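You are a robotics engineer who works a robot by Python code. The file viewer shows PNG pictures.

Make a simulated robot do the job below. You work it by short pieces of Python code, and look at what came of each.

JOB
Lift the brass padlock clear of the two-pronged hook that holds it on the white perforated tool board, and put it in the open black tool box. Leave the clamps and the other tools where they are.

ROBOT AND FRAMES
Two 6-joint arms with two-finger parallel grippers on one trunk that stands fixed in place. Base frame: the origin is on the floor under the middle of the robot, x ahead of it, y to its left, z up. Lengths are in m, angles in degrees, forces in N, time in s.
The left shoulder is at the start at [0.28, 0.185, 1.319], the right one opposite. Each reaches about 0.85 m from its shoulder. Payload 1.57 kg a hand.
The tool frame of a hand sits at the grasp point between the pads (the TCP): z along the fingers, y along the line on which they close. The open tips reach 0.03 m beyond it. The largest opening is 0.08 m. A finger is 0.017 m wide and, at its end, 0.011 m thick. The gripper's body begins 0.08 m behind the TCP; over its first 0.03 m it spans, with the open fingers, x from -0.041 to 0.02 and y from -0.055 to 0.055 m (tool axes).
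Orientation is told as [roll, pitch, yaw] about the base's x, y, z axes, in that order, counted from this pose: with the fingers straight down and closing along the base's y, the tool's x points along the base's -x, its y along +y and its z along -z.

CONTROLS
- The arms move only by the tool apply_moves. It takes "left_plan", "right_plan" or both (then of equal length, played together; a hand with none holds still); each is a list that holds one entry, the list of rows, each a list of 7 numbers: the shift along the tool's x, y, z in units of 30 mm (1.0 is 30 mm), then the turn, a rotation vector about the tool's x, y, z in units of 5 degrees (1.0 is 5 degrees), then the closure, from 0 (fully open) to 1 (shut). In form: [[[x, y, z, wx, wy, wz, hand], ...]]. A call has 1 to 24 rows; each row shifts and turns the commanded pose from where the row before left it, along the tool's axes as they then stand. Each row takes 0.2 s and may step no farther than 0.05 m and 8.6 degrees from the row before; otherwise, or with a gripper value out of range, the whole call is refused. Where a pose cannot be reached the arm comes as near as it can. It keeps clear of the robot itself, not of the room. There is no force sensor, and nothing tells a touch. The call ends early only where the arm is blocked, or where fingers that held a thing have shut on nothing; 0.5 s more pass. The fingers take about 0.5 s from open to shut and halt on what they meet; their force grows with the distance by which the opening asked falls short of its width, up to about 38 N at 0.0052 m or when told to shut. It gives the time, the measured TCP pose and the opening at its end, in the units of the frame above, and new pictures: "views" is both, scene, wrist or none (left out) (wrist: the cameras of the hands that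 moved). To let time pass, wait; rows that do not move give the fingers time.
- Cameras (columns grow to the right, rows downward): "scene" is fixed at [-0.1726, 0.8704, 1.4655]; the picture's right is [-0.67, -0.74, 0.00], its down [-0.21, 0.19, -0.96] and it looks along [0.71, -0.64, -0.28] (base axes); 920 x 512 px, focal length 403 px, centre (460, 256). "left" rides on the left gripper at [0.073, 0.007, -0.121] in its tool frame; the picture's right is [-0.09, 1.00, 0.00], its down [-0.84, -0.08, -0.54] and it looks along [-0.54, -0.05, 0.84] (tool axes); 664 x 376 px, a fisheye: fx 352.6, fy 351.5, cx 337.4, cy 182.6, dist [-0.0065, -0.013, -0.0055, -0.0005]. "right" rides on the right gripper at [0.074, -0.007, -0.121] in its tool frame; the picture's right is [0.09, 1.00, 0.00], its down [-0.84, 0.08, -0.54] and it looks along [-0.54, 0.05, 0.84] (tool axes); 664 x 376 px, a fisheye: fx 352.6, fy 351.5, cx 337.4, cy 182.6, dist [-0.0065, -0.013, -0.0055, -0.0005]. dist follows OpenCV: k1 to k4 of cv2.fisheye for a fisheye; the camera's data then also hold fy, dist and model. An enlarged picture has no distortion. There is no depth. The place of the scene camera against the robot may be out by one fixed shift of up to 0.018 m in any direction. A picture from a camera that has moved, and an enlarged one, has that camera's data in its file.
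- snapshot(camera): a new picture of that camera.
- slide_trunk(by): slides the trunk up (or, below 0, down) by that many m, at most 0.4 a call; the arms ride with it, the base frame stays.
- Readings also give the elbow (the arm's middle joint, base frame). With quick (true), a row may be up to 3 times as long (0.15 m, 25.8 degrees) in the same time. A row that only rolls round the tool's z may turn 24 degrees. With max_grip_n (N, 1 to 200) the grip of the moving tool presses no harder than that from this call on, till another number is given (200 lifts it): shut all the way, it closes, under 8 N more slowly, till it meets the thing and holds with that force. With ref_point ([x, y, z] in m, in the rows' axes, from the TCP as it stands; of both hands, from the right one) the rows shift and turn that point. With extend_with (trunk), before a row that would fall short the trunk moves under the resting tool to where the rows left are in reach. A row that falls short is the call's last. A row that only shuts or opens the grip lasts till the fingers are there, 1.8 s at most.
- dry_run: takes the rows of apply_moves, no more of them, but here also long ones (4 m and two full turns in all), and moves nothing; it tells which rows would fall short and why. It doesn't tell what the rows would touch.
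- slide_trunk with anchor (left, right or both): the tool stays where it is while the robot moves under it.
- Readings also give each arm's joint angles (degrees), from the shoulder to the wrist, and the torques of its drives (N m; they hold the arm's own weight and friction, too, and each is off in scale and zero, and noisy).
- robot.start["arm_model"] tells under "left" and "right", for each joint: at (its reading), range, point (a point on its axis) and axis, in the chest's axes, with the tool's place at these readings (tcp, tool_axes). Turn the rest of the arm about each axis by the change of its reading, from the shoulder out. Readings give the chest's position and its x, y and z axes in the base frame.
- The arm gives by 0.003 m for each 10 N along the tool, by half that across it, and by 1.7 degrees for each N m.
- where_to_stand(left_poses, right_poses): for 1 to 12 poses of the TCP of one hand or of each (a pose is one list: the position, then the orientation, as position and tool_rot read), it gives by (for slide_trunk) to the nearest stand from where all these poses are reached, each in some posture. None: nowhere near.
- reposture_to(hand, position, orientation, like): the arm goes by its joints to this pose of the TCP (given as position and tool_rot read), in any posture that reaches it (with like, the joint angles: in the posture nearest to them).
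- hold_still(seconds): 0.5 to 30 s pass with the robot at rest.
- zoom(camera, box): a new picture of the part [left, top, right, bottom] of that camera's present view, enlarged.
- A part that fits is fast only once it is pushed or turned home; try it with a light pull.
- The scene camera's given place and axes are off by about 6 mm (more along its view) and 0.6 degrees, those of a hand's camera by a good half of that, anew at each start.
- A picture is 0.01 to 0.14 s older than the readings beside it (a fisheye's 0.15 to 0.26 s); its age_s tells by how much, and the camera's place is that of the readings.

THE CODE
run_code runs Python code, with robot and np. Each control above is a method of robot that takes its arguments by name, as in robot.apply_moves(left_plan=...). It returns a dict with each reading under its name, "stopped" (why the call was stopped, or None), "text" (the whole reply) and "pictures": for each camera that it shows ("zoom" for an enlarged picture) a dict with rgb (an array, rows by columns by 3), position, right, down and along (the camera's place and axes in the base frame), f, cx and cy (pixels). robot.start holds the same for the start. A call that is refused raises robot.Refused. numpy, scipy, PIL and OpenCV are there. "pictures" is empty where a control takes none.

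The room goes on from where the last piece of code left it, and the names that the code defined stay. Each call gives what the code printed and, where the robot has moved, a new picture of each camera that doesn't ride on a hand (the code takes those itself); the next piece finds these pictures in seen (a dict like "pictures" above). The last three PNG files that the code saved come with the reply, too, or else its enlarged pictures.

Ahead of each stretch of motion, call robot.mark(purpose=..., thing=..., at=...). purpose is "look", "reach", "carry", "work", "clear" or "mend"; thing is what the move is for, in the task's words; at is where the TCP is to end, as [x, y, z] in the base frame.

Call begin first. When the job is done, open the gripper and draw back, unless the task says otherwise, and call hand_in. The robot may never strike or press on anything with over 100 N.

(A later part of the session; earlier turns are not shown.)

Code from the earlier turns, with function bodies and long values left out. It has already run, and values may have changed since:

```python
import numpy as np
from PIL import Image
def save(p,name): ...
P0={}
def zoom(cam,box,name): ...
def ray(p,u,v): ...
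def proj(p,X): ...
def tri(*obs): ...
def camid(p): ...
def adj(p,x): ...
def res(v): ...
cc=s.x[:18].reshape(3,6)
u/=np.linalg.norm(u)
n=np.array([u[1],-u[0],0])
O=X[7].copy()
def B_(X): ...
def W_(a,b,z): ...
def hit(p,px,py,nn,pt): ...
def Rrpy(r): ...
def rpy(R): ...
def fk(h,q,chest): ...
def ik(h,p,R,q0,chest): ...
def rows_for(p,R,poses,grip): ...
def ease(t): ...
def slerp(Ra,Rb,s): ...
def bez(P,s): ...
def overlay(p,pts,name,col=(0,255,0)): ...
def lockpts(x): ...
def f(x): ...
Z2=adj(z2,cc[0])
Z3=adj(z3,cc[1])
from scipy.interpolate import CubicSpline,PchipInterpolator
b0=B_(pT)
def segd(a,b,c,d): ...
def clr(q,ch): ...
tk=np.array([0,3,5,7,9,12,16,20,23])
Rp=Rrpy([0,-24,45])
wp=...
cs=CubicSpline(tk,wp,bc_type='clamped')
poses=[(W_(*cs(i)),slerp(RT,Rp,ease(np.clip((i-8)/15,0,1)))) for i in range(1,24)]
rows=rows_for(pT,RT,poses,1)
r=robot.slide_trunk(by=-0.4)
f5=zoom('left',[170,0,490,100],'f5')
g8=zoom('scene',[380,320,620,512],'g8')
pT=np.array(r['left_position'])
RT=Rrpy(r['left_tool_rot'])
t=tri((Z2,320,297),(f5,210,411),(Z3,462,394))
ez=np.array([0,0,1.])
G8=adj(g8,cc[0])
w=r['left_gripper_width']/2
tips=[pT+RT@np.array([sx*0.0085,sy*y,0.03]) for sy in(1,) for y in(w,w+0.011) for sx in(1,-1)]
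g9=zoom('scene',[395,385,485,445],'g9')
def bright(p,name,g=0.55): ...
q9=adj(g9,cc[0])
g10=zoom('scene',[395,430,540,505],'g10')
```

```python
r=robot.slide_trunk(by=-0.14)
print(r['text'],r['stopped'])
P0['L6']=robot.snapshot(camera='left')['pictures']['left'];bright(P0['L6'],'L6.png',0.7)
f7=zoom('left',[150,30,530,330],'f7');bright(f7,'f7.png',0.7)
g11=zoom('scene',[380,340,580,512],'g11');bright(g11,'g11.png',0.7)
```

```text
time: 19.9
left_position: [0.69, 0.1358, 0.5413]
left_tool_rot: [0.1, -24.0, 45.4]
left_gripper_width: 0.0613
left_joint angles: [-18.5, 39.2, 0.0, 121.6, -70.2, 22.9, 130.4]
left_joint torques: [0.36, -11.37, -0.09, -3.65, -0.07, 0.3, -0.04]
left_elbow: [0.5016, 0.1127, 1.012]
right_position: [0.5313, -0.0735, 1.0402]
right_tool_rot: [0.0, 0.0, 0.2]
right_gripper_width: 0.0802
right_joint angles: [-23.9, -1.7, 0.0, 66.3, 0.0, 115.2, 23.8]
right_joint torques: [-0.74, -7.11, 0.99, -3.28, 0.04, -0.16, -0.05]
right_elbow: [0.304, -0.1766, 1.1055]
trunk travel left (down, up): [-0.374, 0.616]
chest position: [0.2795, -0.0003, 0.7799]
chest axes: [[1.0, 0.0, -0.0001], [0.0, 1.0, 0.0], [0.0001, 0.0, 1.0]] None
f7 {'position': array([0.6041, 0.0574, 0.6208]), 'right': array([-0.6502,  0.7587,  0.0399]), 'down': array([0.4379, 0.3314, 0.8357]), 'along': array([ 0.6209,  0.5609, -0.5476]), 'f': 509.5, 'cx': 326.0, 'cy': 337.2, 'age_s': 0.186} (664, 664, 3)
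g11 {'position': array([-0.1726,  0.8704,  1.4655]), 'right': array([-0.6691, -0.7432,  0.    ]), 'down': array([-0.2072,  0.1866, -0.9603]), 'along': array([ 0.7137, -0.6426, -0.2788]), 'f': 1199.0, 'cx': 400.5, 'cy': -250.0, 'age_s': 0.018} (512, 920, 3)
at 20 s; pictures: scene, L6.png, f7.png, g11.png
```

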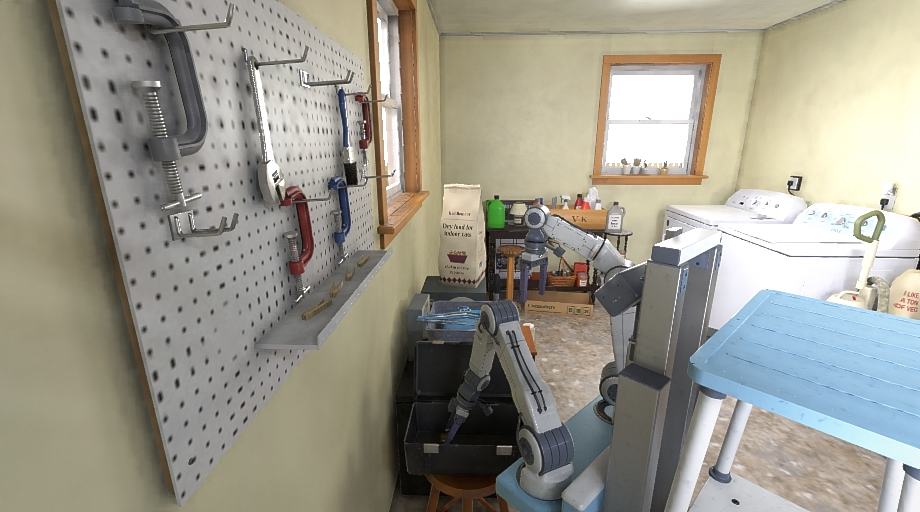

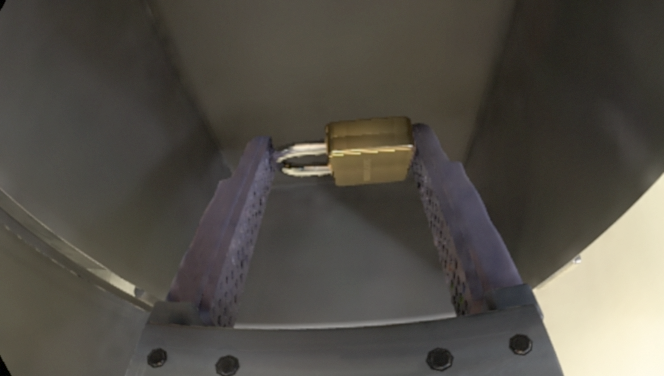

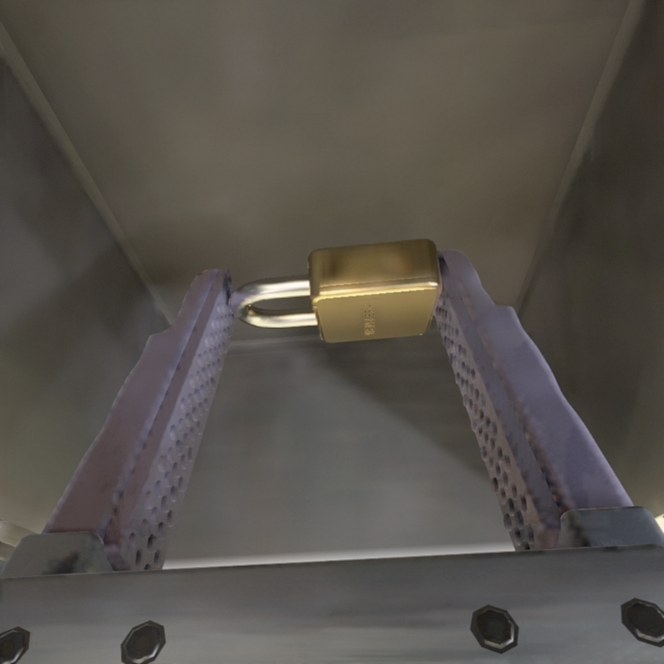

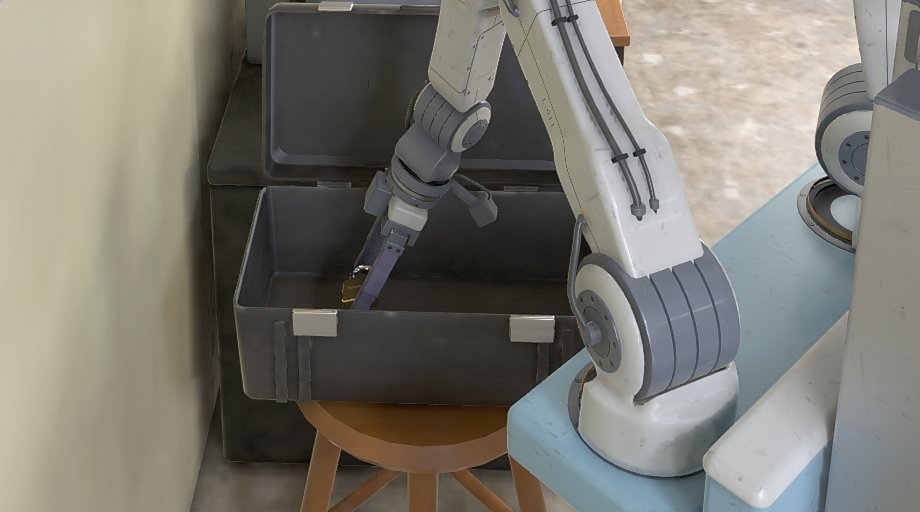

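```python
for z in (0.448,0.452,0.456,0.46):
    a=[B_(hit(f5,*px,ez,ez*z))[:2] for px in [(130,195),(545,205),(300,401)]]
    b=[B_(hit(f7,*px,ez,ez*z))[:2] for px in [(70,142),(590,115),(270,339)]]
    print(z,a,b,a[0][0]-a[1][0],b[0][0]-b[1][0])
# top-down views of the floor from both pictures
from scipy.ndimage import map_coordinates,gaussian_filter1d
def ortho(p,z,aa,bb):
    A,Bb=np.meshgrid(aa,bb);X=O+A[...,None]*u+Bb[...,None]*n+ez*z
    uv=proj(p,X.reshape(-1,3));return map_coordinates(p['rgb'].mean(2),[uv[:,1],uv[:,0]],order=1).reshape(A.shape)
aa=np.arange(-0.04,0.19,0.0005);bb=np.arange(0.09,0.30,0.0005)
ims=[ortho(p,0.456,aa,bb) for p in (f5,f7)]
Image.fromarray(np.hstack([np.clip(i/np.median(i)*130,0,255) for i in ims]).astype(np.uint8)).save('o.png')
```

```text
0.448 [array([0.171, 0.232]), array([-0.0232,  0.2092]), array([0.1102, 0.1081])] [array([0.1716, 0.2428]), array([-0.0267,  0.2337]), array([0.1194, 0.0965])] 0.19424084190317742 0.19828024798589128
0.452 [array([0.1697, 0.2336]), array([-0.022 ,  0.2111]), array([0.1097, 0.1113])] [array([0.1693, 0.2455]), array([-0.0244,  0.2366]), array([0.1183, 0.1025])] 0.19175137260611652 0.19369042743066237
0.456 [array([0.1685, 0.2352]), array([-0.0208,  0.213 ]), array([0.1092, 0.1145])] [array([0.167 , 0.2481]), array([-0.0221,  0.2394]), array([0.1172, 0.1085])] 0.18926190330905557 0.18910060687543334
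0.46 [array([0.1672, 0.2368]), array([-0.0196,  0.2149]), array([0.1087, 0.1177])] [array([0.1647, 0.2508]), array([-0.0199,  0.2423]), array([0.1161, 0.1146])] 0.1867724340119947 0.1845107863202044
at 20 s; pictures: o.png
```

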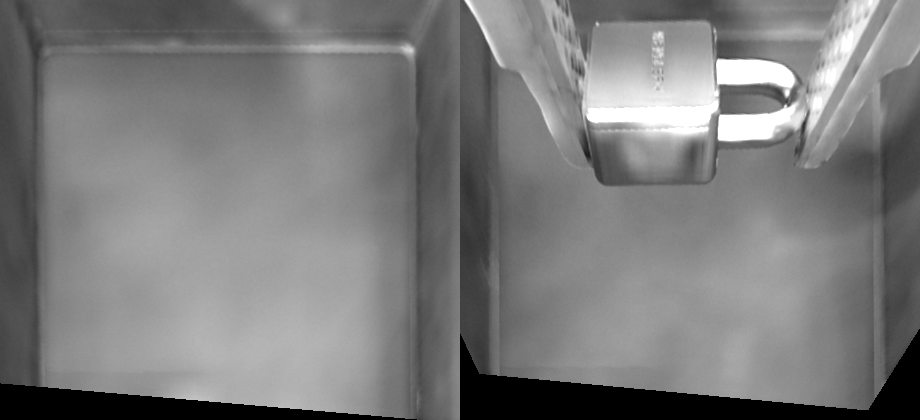

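```python
pT=np.array(r['left_position']);RT=Rrpy(r['left_tool_rot'])
pe=pT.copy();pe[2]=0.4915
ss=[0.12,0.38,0.65,0.85,0.95,1.0]
poses=[(pT+(pe-pT)*s_,RT) for s_ in ss]
rows=rows_for(pT,RT,poses,1)
t=robot.dry_run(left_plan=[rows])['text'];assert 'every row' in t,t
robot.mark(purpose='carry',thing='brass padlock to the open black tool box',at=[float(x) for x in pe])
r=robot.apply_moves(left_plan=[rows],views='none')
print(r['text'],r['stopped'])
f8=zoom('left',[150,30,530,330],'f8');bright(f8,'f8.png',0.7)
f9=zoom('left',[240,60,450,240],'f9');bright(f9,'f9.png',0.7)
```

```text
time: 21.5
left_position: [0.6913, 0.134, 0.491]
left_tool_rot: [0.1, -24.0, 45.4]
left_gripper_width: 0.0613
left_joint angles: [-18.4, 47.7, 0.0, 119.7, -86.2, 21.5, 147.6]
left_joint torques: [0.04, -12.08, -0.09, -2.86, -0.13, 0.32, 0.03]
left_elbow: [0.531, 0.1007, 0.9707]
right_position: [0.5312, -0.0735, 1.0398]
right_tool_rot: [0.1, 0.0, 0.2]
right_gripper_width: 0.0802
right_joint angles: [-23.9, -1.8, 0.0, 66.5, 0.0, 115.1, 23.8]
right_joint torques: [-0.7, -6.57, 1.01, -3.36, 0.06, -0.05, -0.05]
right_elbow: [0.3045, -0.176, 1.1095]
left joints allow a turn about the tool's z of: [320.0, -20.0]
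trunk travel left (down, up): [-0.374, 0.616]
chest position: [0.2795, -0.0003, 0.7799]
chest axes: [[1.0, 0.0, -0.0001], [0.0, 1.0, 0.0], [0.0001, 0.0, 1.0]] None
f8 {'position': array([0.6041, 0.0569, 0.5707]), 'right': array([-0.649 ,  0.7597,  0.0404]), 'down': array([0.4386, 0.3302, 0.8358]), 'along': array([ 0.6216,  0.5602, -0.5474]), 'f': 509.5, 'cx': 326.0, 'cy': 337.2, 'age_s': 0.182} (664, 664, 3)
f9 {'position': array([0.6041, 0.0569, 0.5707]), 'right': array([-0.649 ,  0.7597,  0.0404]), 'down': array([0.4386, 0.3302, 0.8358]), 'along': array([ 0.6216,  0.5602, -0.5474]), 'f': 1032.8, 'cx': 306.3, 'cy': 439.1, 'age_s': 0.182} (664, 664, 3)
at 21 s; pictures: scene, f8.png, f9.png
```

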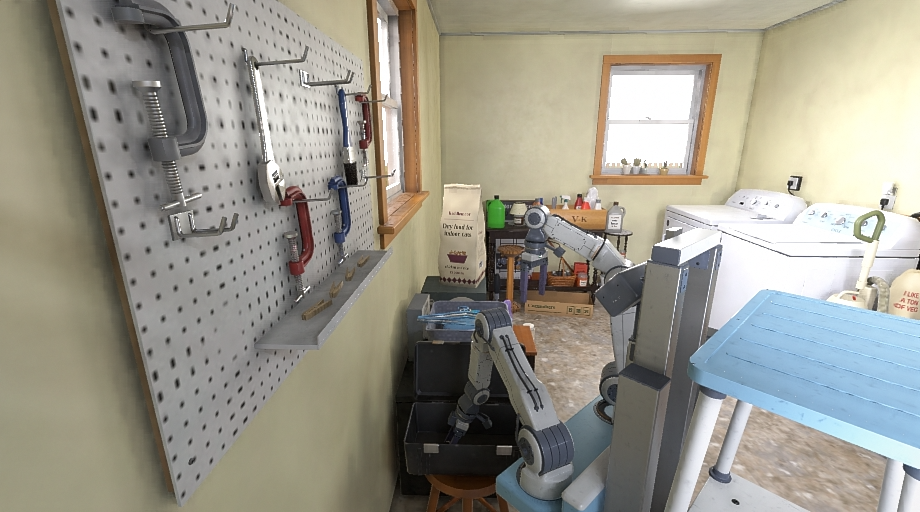

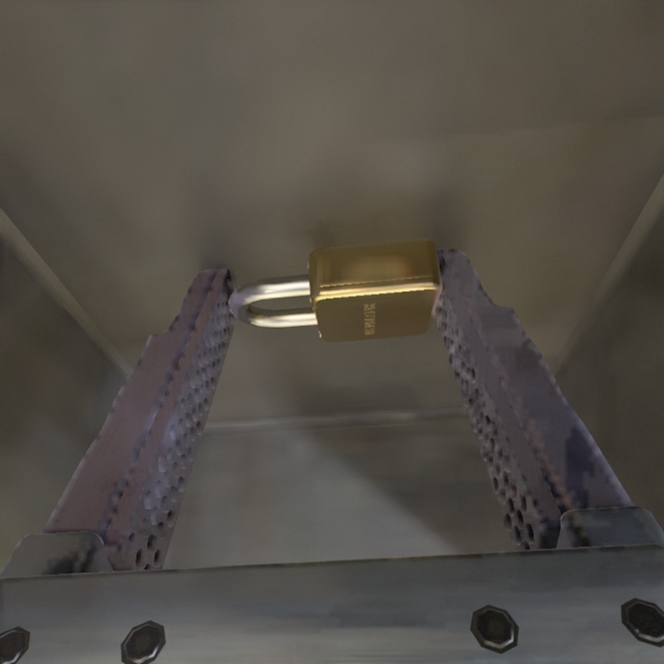

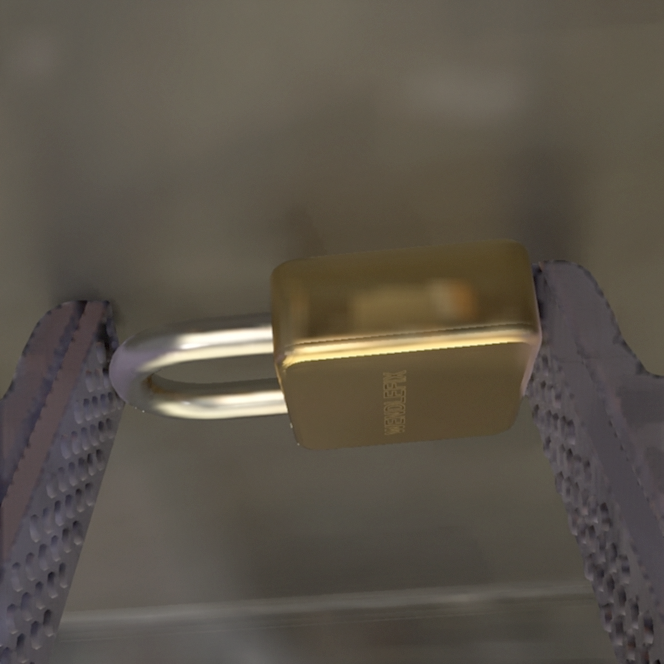

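```python
ims=[ortho(p,0.460,aa,bb) for p in (f5,f7,f8)]
Image.fromarray(np.vstack([np.clip((i/np.median(i[i>0])-0.5)*260,0,255)[:330] for i in ims]).astype(np.uint8)).save('o.png')
for z in (0.452,0.456,0.460,0.464):
    out=[]
    for p in (f5,f7,f8):
        im=ortho(p,z,aa,np.arange(0.21,0.245,0.0005));g=gaussian_filter1d(im.mean(0),1.5,order=1)
        m1=(aa>-0.035)&(aa<-0.01);m2=(aa>0.155)&(aa<0.18)
        im=ortho(p,z,np.arange(0.10,0.118,0.0005),bb[:80]);h=gaussian_filter1d(im.mean(1),1.5,order=1)
        out.append((round(aa[m1][g[m1].argmin()],4),round(aa[m2][g[m2].argmax()],4),round(bb[h.argmin()],4)))
    print(z,np.array(out).tolist())
```

```text
0.452 [[-0.0255, 0.172, 0.1125], [-0.023, 0.169, 0.1255], [-0.0245, 0.1715, 0.0995]]
0.456 [[-0.024, 0.1705, 0.116], [-0.0205, 0.1665, 0.1245], [-0.0215, 0.168, 0.108]]
0.46 [[-0.023, 0.1695, 0.119], [-0.0185, 0.164, 0.116], [-0.018, 0.165, 0.1165]]
0.464 [[-0.0215, 0.168, 0.1225], [-0.0165, 0.162, 0.122], [-0.015, 0.1615, 0.1255]]
at 21 s; pictures: o.png
```

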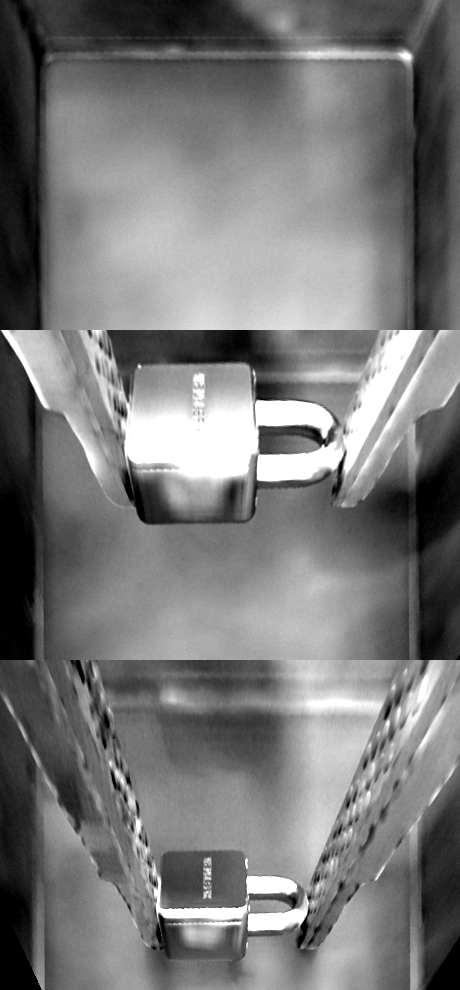

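```python
pT=np.array(r['left_position']);RT=Rrpy(r['left_tool_rot'])
pe=pT+[0,0,0.25]
N=11
poses=[(pT,RT)]+[(pT+(pe-pT)*ease((i+1)/N),RT) for i in range(N)]
rows=rows_for(pT,RT,poses,0);rows[0]=[0,0,0,0,0,0,0]
t=robot.dry_run(left_plan=[rows])['text'];assert 'every row' in t,t
robot.mark(purpose='clear',thing='brass padlock',at=[float(x) for x in pe])
r=robot.apply_moves(left_plan=[rows],views='none')
print(r['text'],r['stopped'])
f10=zoom('left',[140,0,520,40],'f10')
g12=zoom('scene',[380,320,560,512],'g12')
g13=zoom('scene',[90,0,430,360],'g13')
```

```text
time: 24.7
left_position: [0.6901, 0.1358, 0.7414]
left_tool_rot: [0.0, -24.0, 45.3]
left_gripper_width: 0.0804
left_joint angles: [-18.3, 12.9, 0.0, 113.2, -30.0, 46.9, 83.1]
left_joint torques: [-0.03, -8.73, -0.05, -5.93, -0.23, 0.05, 0.02]
left_elbow: [0.3807, 0.1507, 1.0909]
right_position: [0.5312, -0.0735, 1.0397]
right_tool_rot: [0.1, 0.0, 0.2]
right_gripper_width: 0.0802
right_joint angles: [-23.9, -1.8, 0.0, 66.5, 0.0, 115.1, 23.8]
right_joint torques: [-0.75, -6.55, 1.05, -3.25, 0.03, -0.06, -0.06]
right_elbow: [0.3045, -0.176, 1.1095]
left joints allow a turn about the tool's z of: [250.0, -90.0]
trunk travel left (down, up): [-0.374, 0.616]
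chest position: [0.2795, -0.0003, 0.78]
chest axes: [[1.0, 0.0, -0.0001], [0.0, 1.0, 0.0], [0.0001, 0.0, 1.0]] None
f10 {'position': array([0.6047, 0.0585, 0.822 ]), 'right': array([-0.65  ,  0.7589,  0.0399]), 'down': array([0.4384, 0.3316, 0.8354]), 'along': array([ 0.6208,  0.5605, -0.5482]), 'f': 489.4, 'cx': 348.6, 'cy': 598.9, 'age_s': 0.183} (664, 664, 3)
g12 {'position': array([-0.1726,  0.8704,  1.4655]), 'right': array([-0.6691, -0.7432,  0.    ]), 'down': array([-0.2072,  0.1866, -0.9603]), 'along': array([ 0.7137, -0.6426, -0.2788]), 'f': 1074.1, 'cx': 433.3, 'cy': -170.7, 'age_s': 0.048} (512, 920, 3)
g13 {'position': array([-0.1726,  0.8704,  1.4655]), 'right': array([-0.6691, -0.7432,  0.    ]), 'down': array([-0.2072,  0.1866, -0.9603]), 'along': array([ 0.7137, -0.6426, -0.2788]), 'f': 572.9, 'cx': 654.2, 'cy': 364.1, 'age_s': 0.048} (512, 920, 3)
at 25 s; pictures: scene, f10.png, g12.png, g13.png
```

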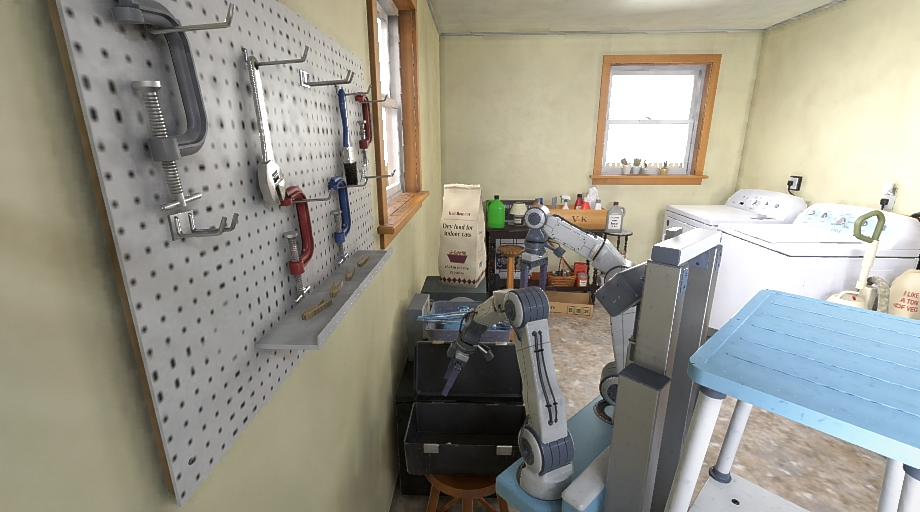

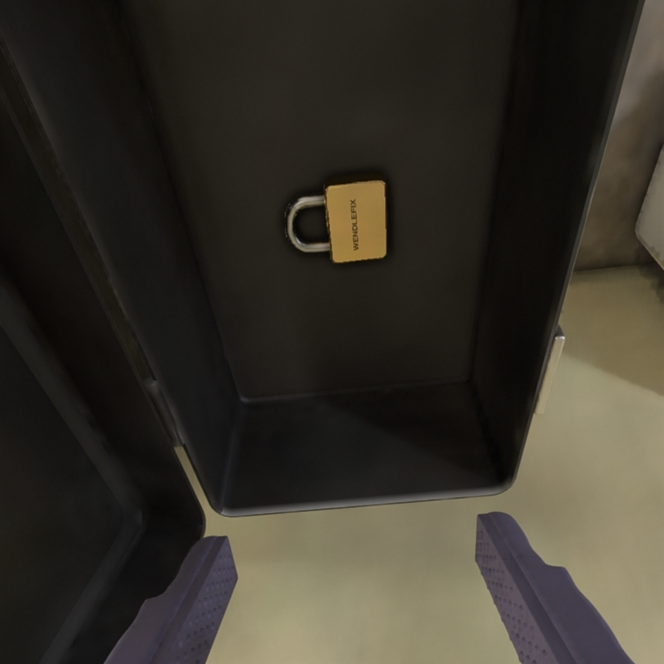

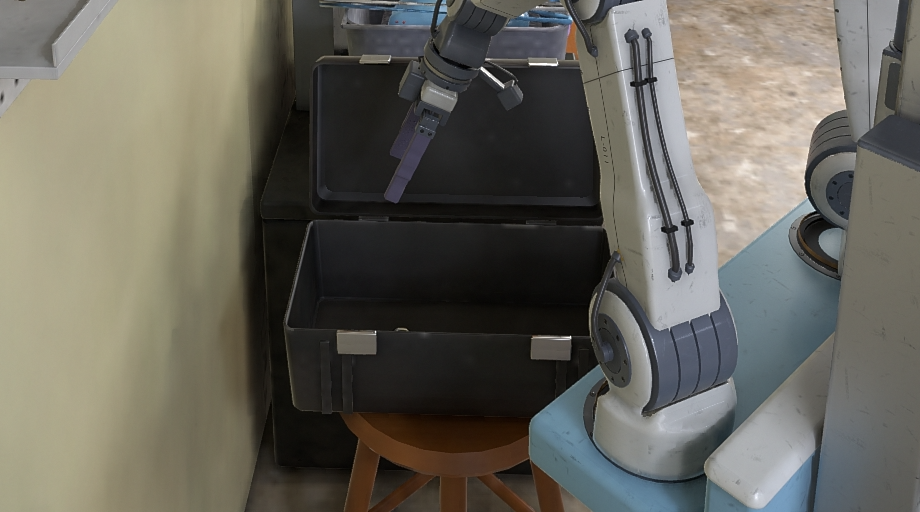

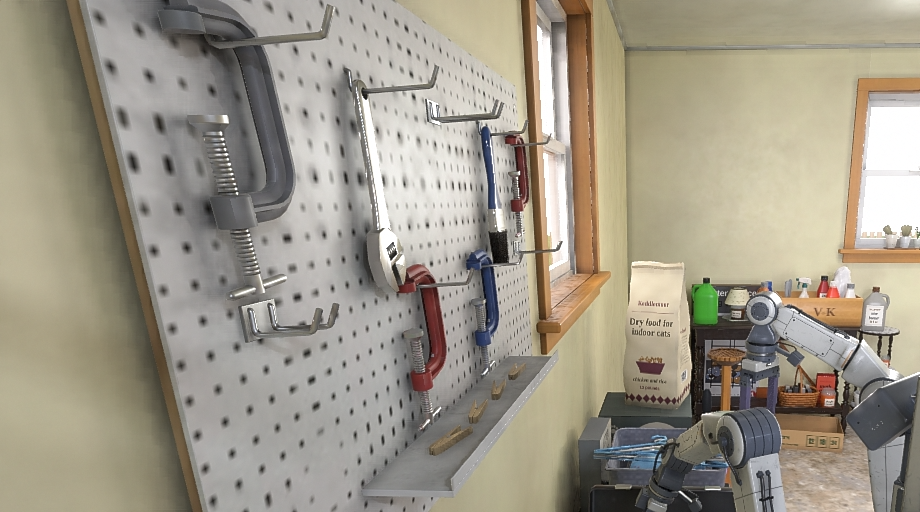

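Request:
hand_in()

```text
Handed in.
```

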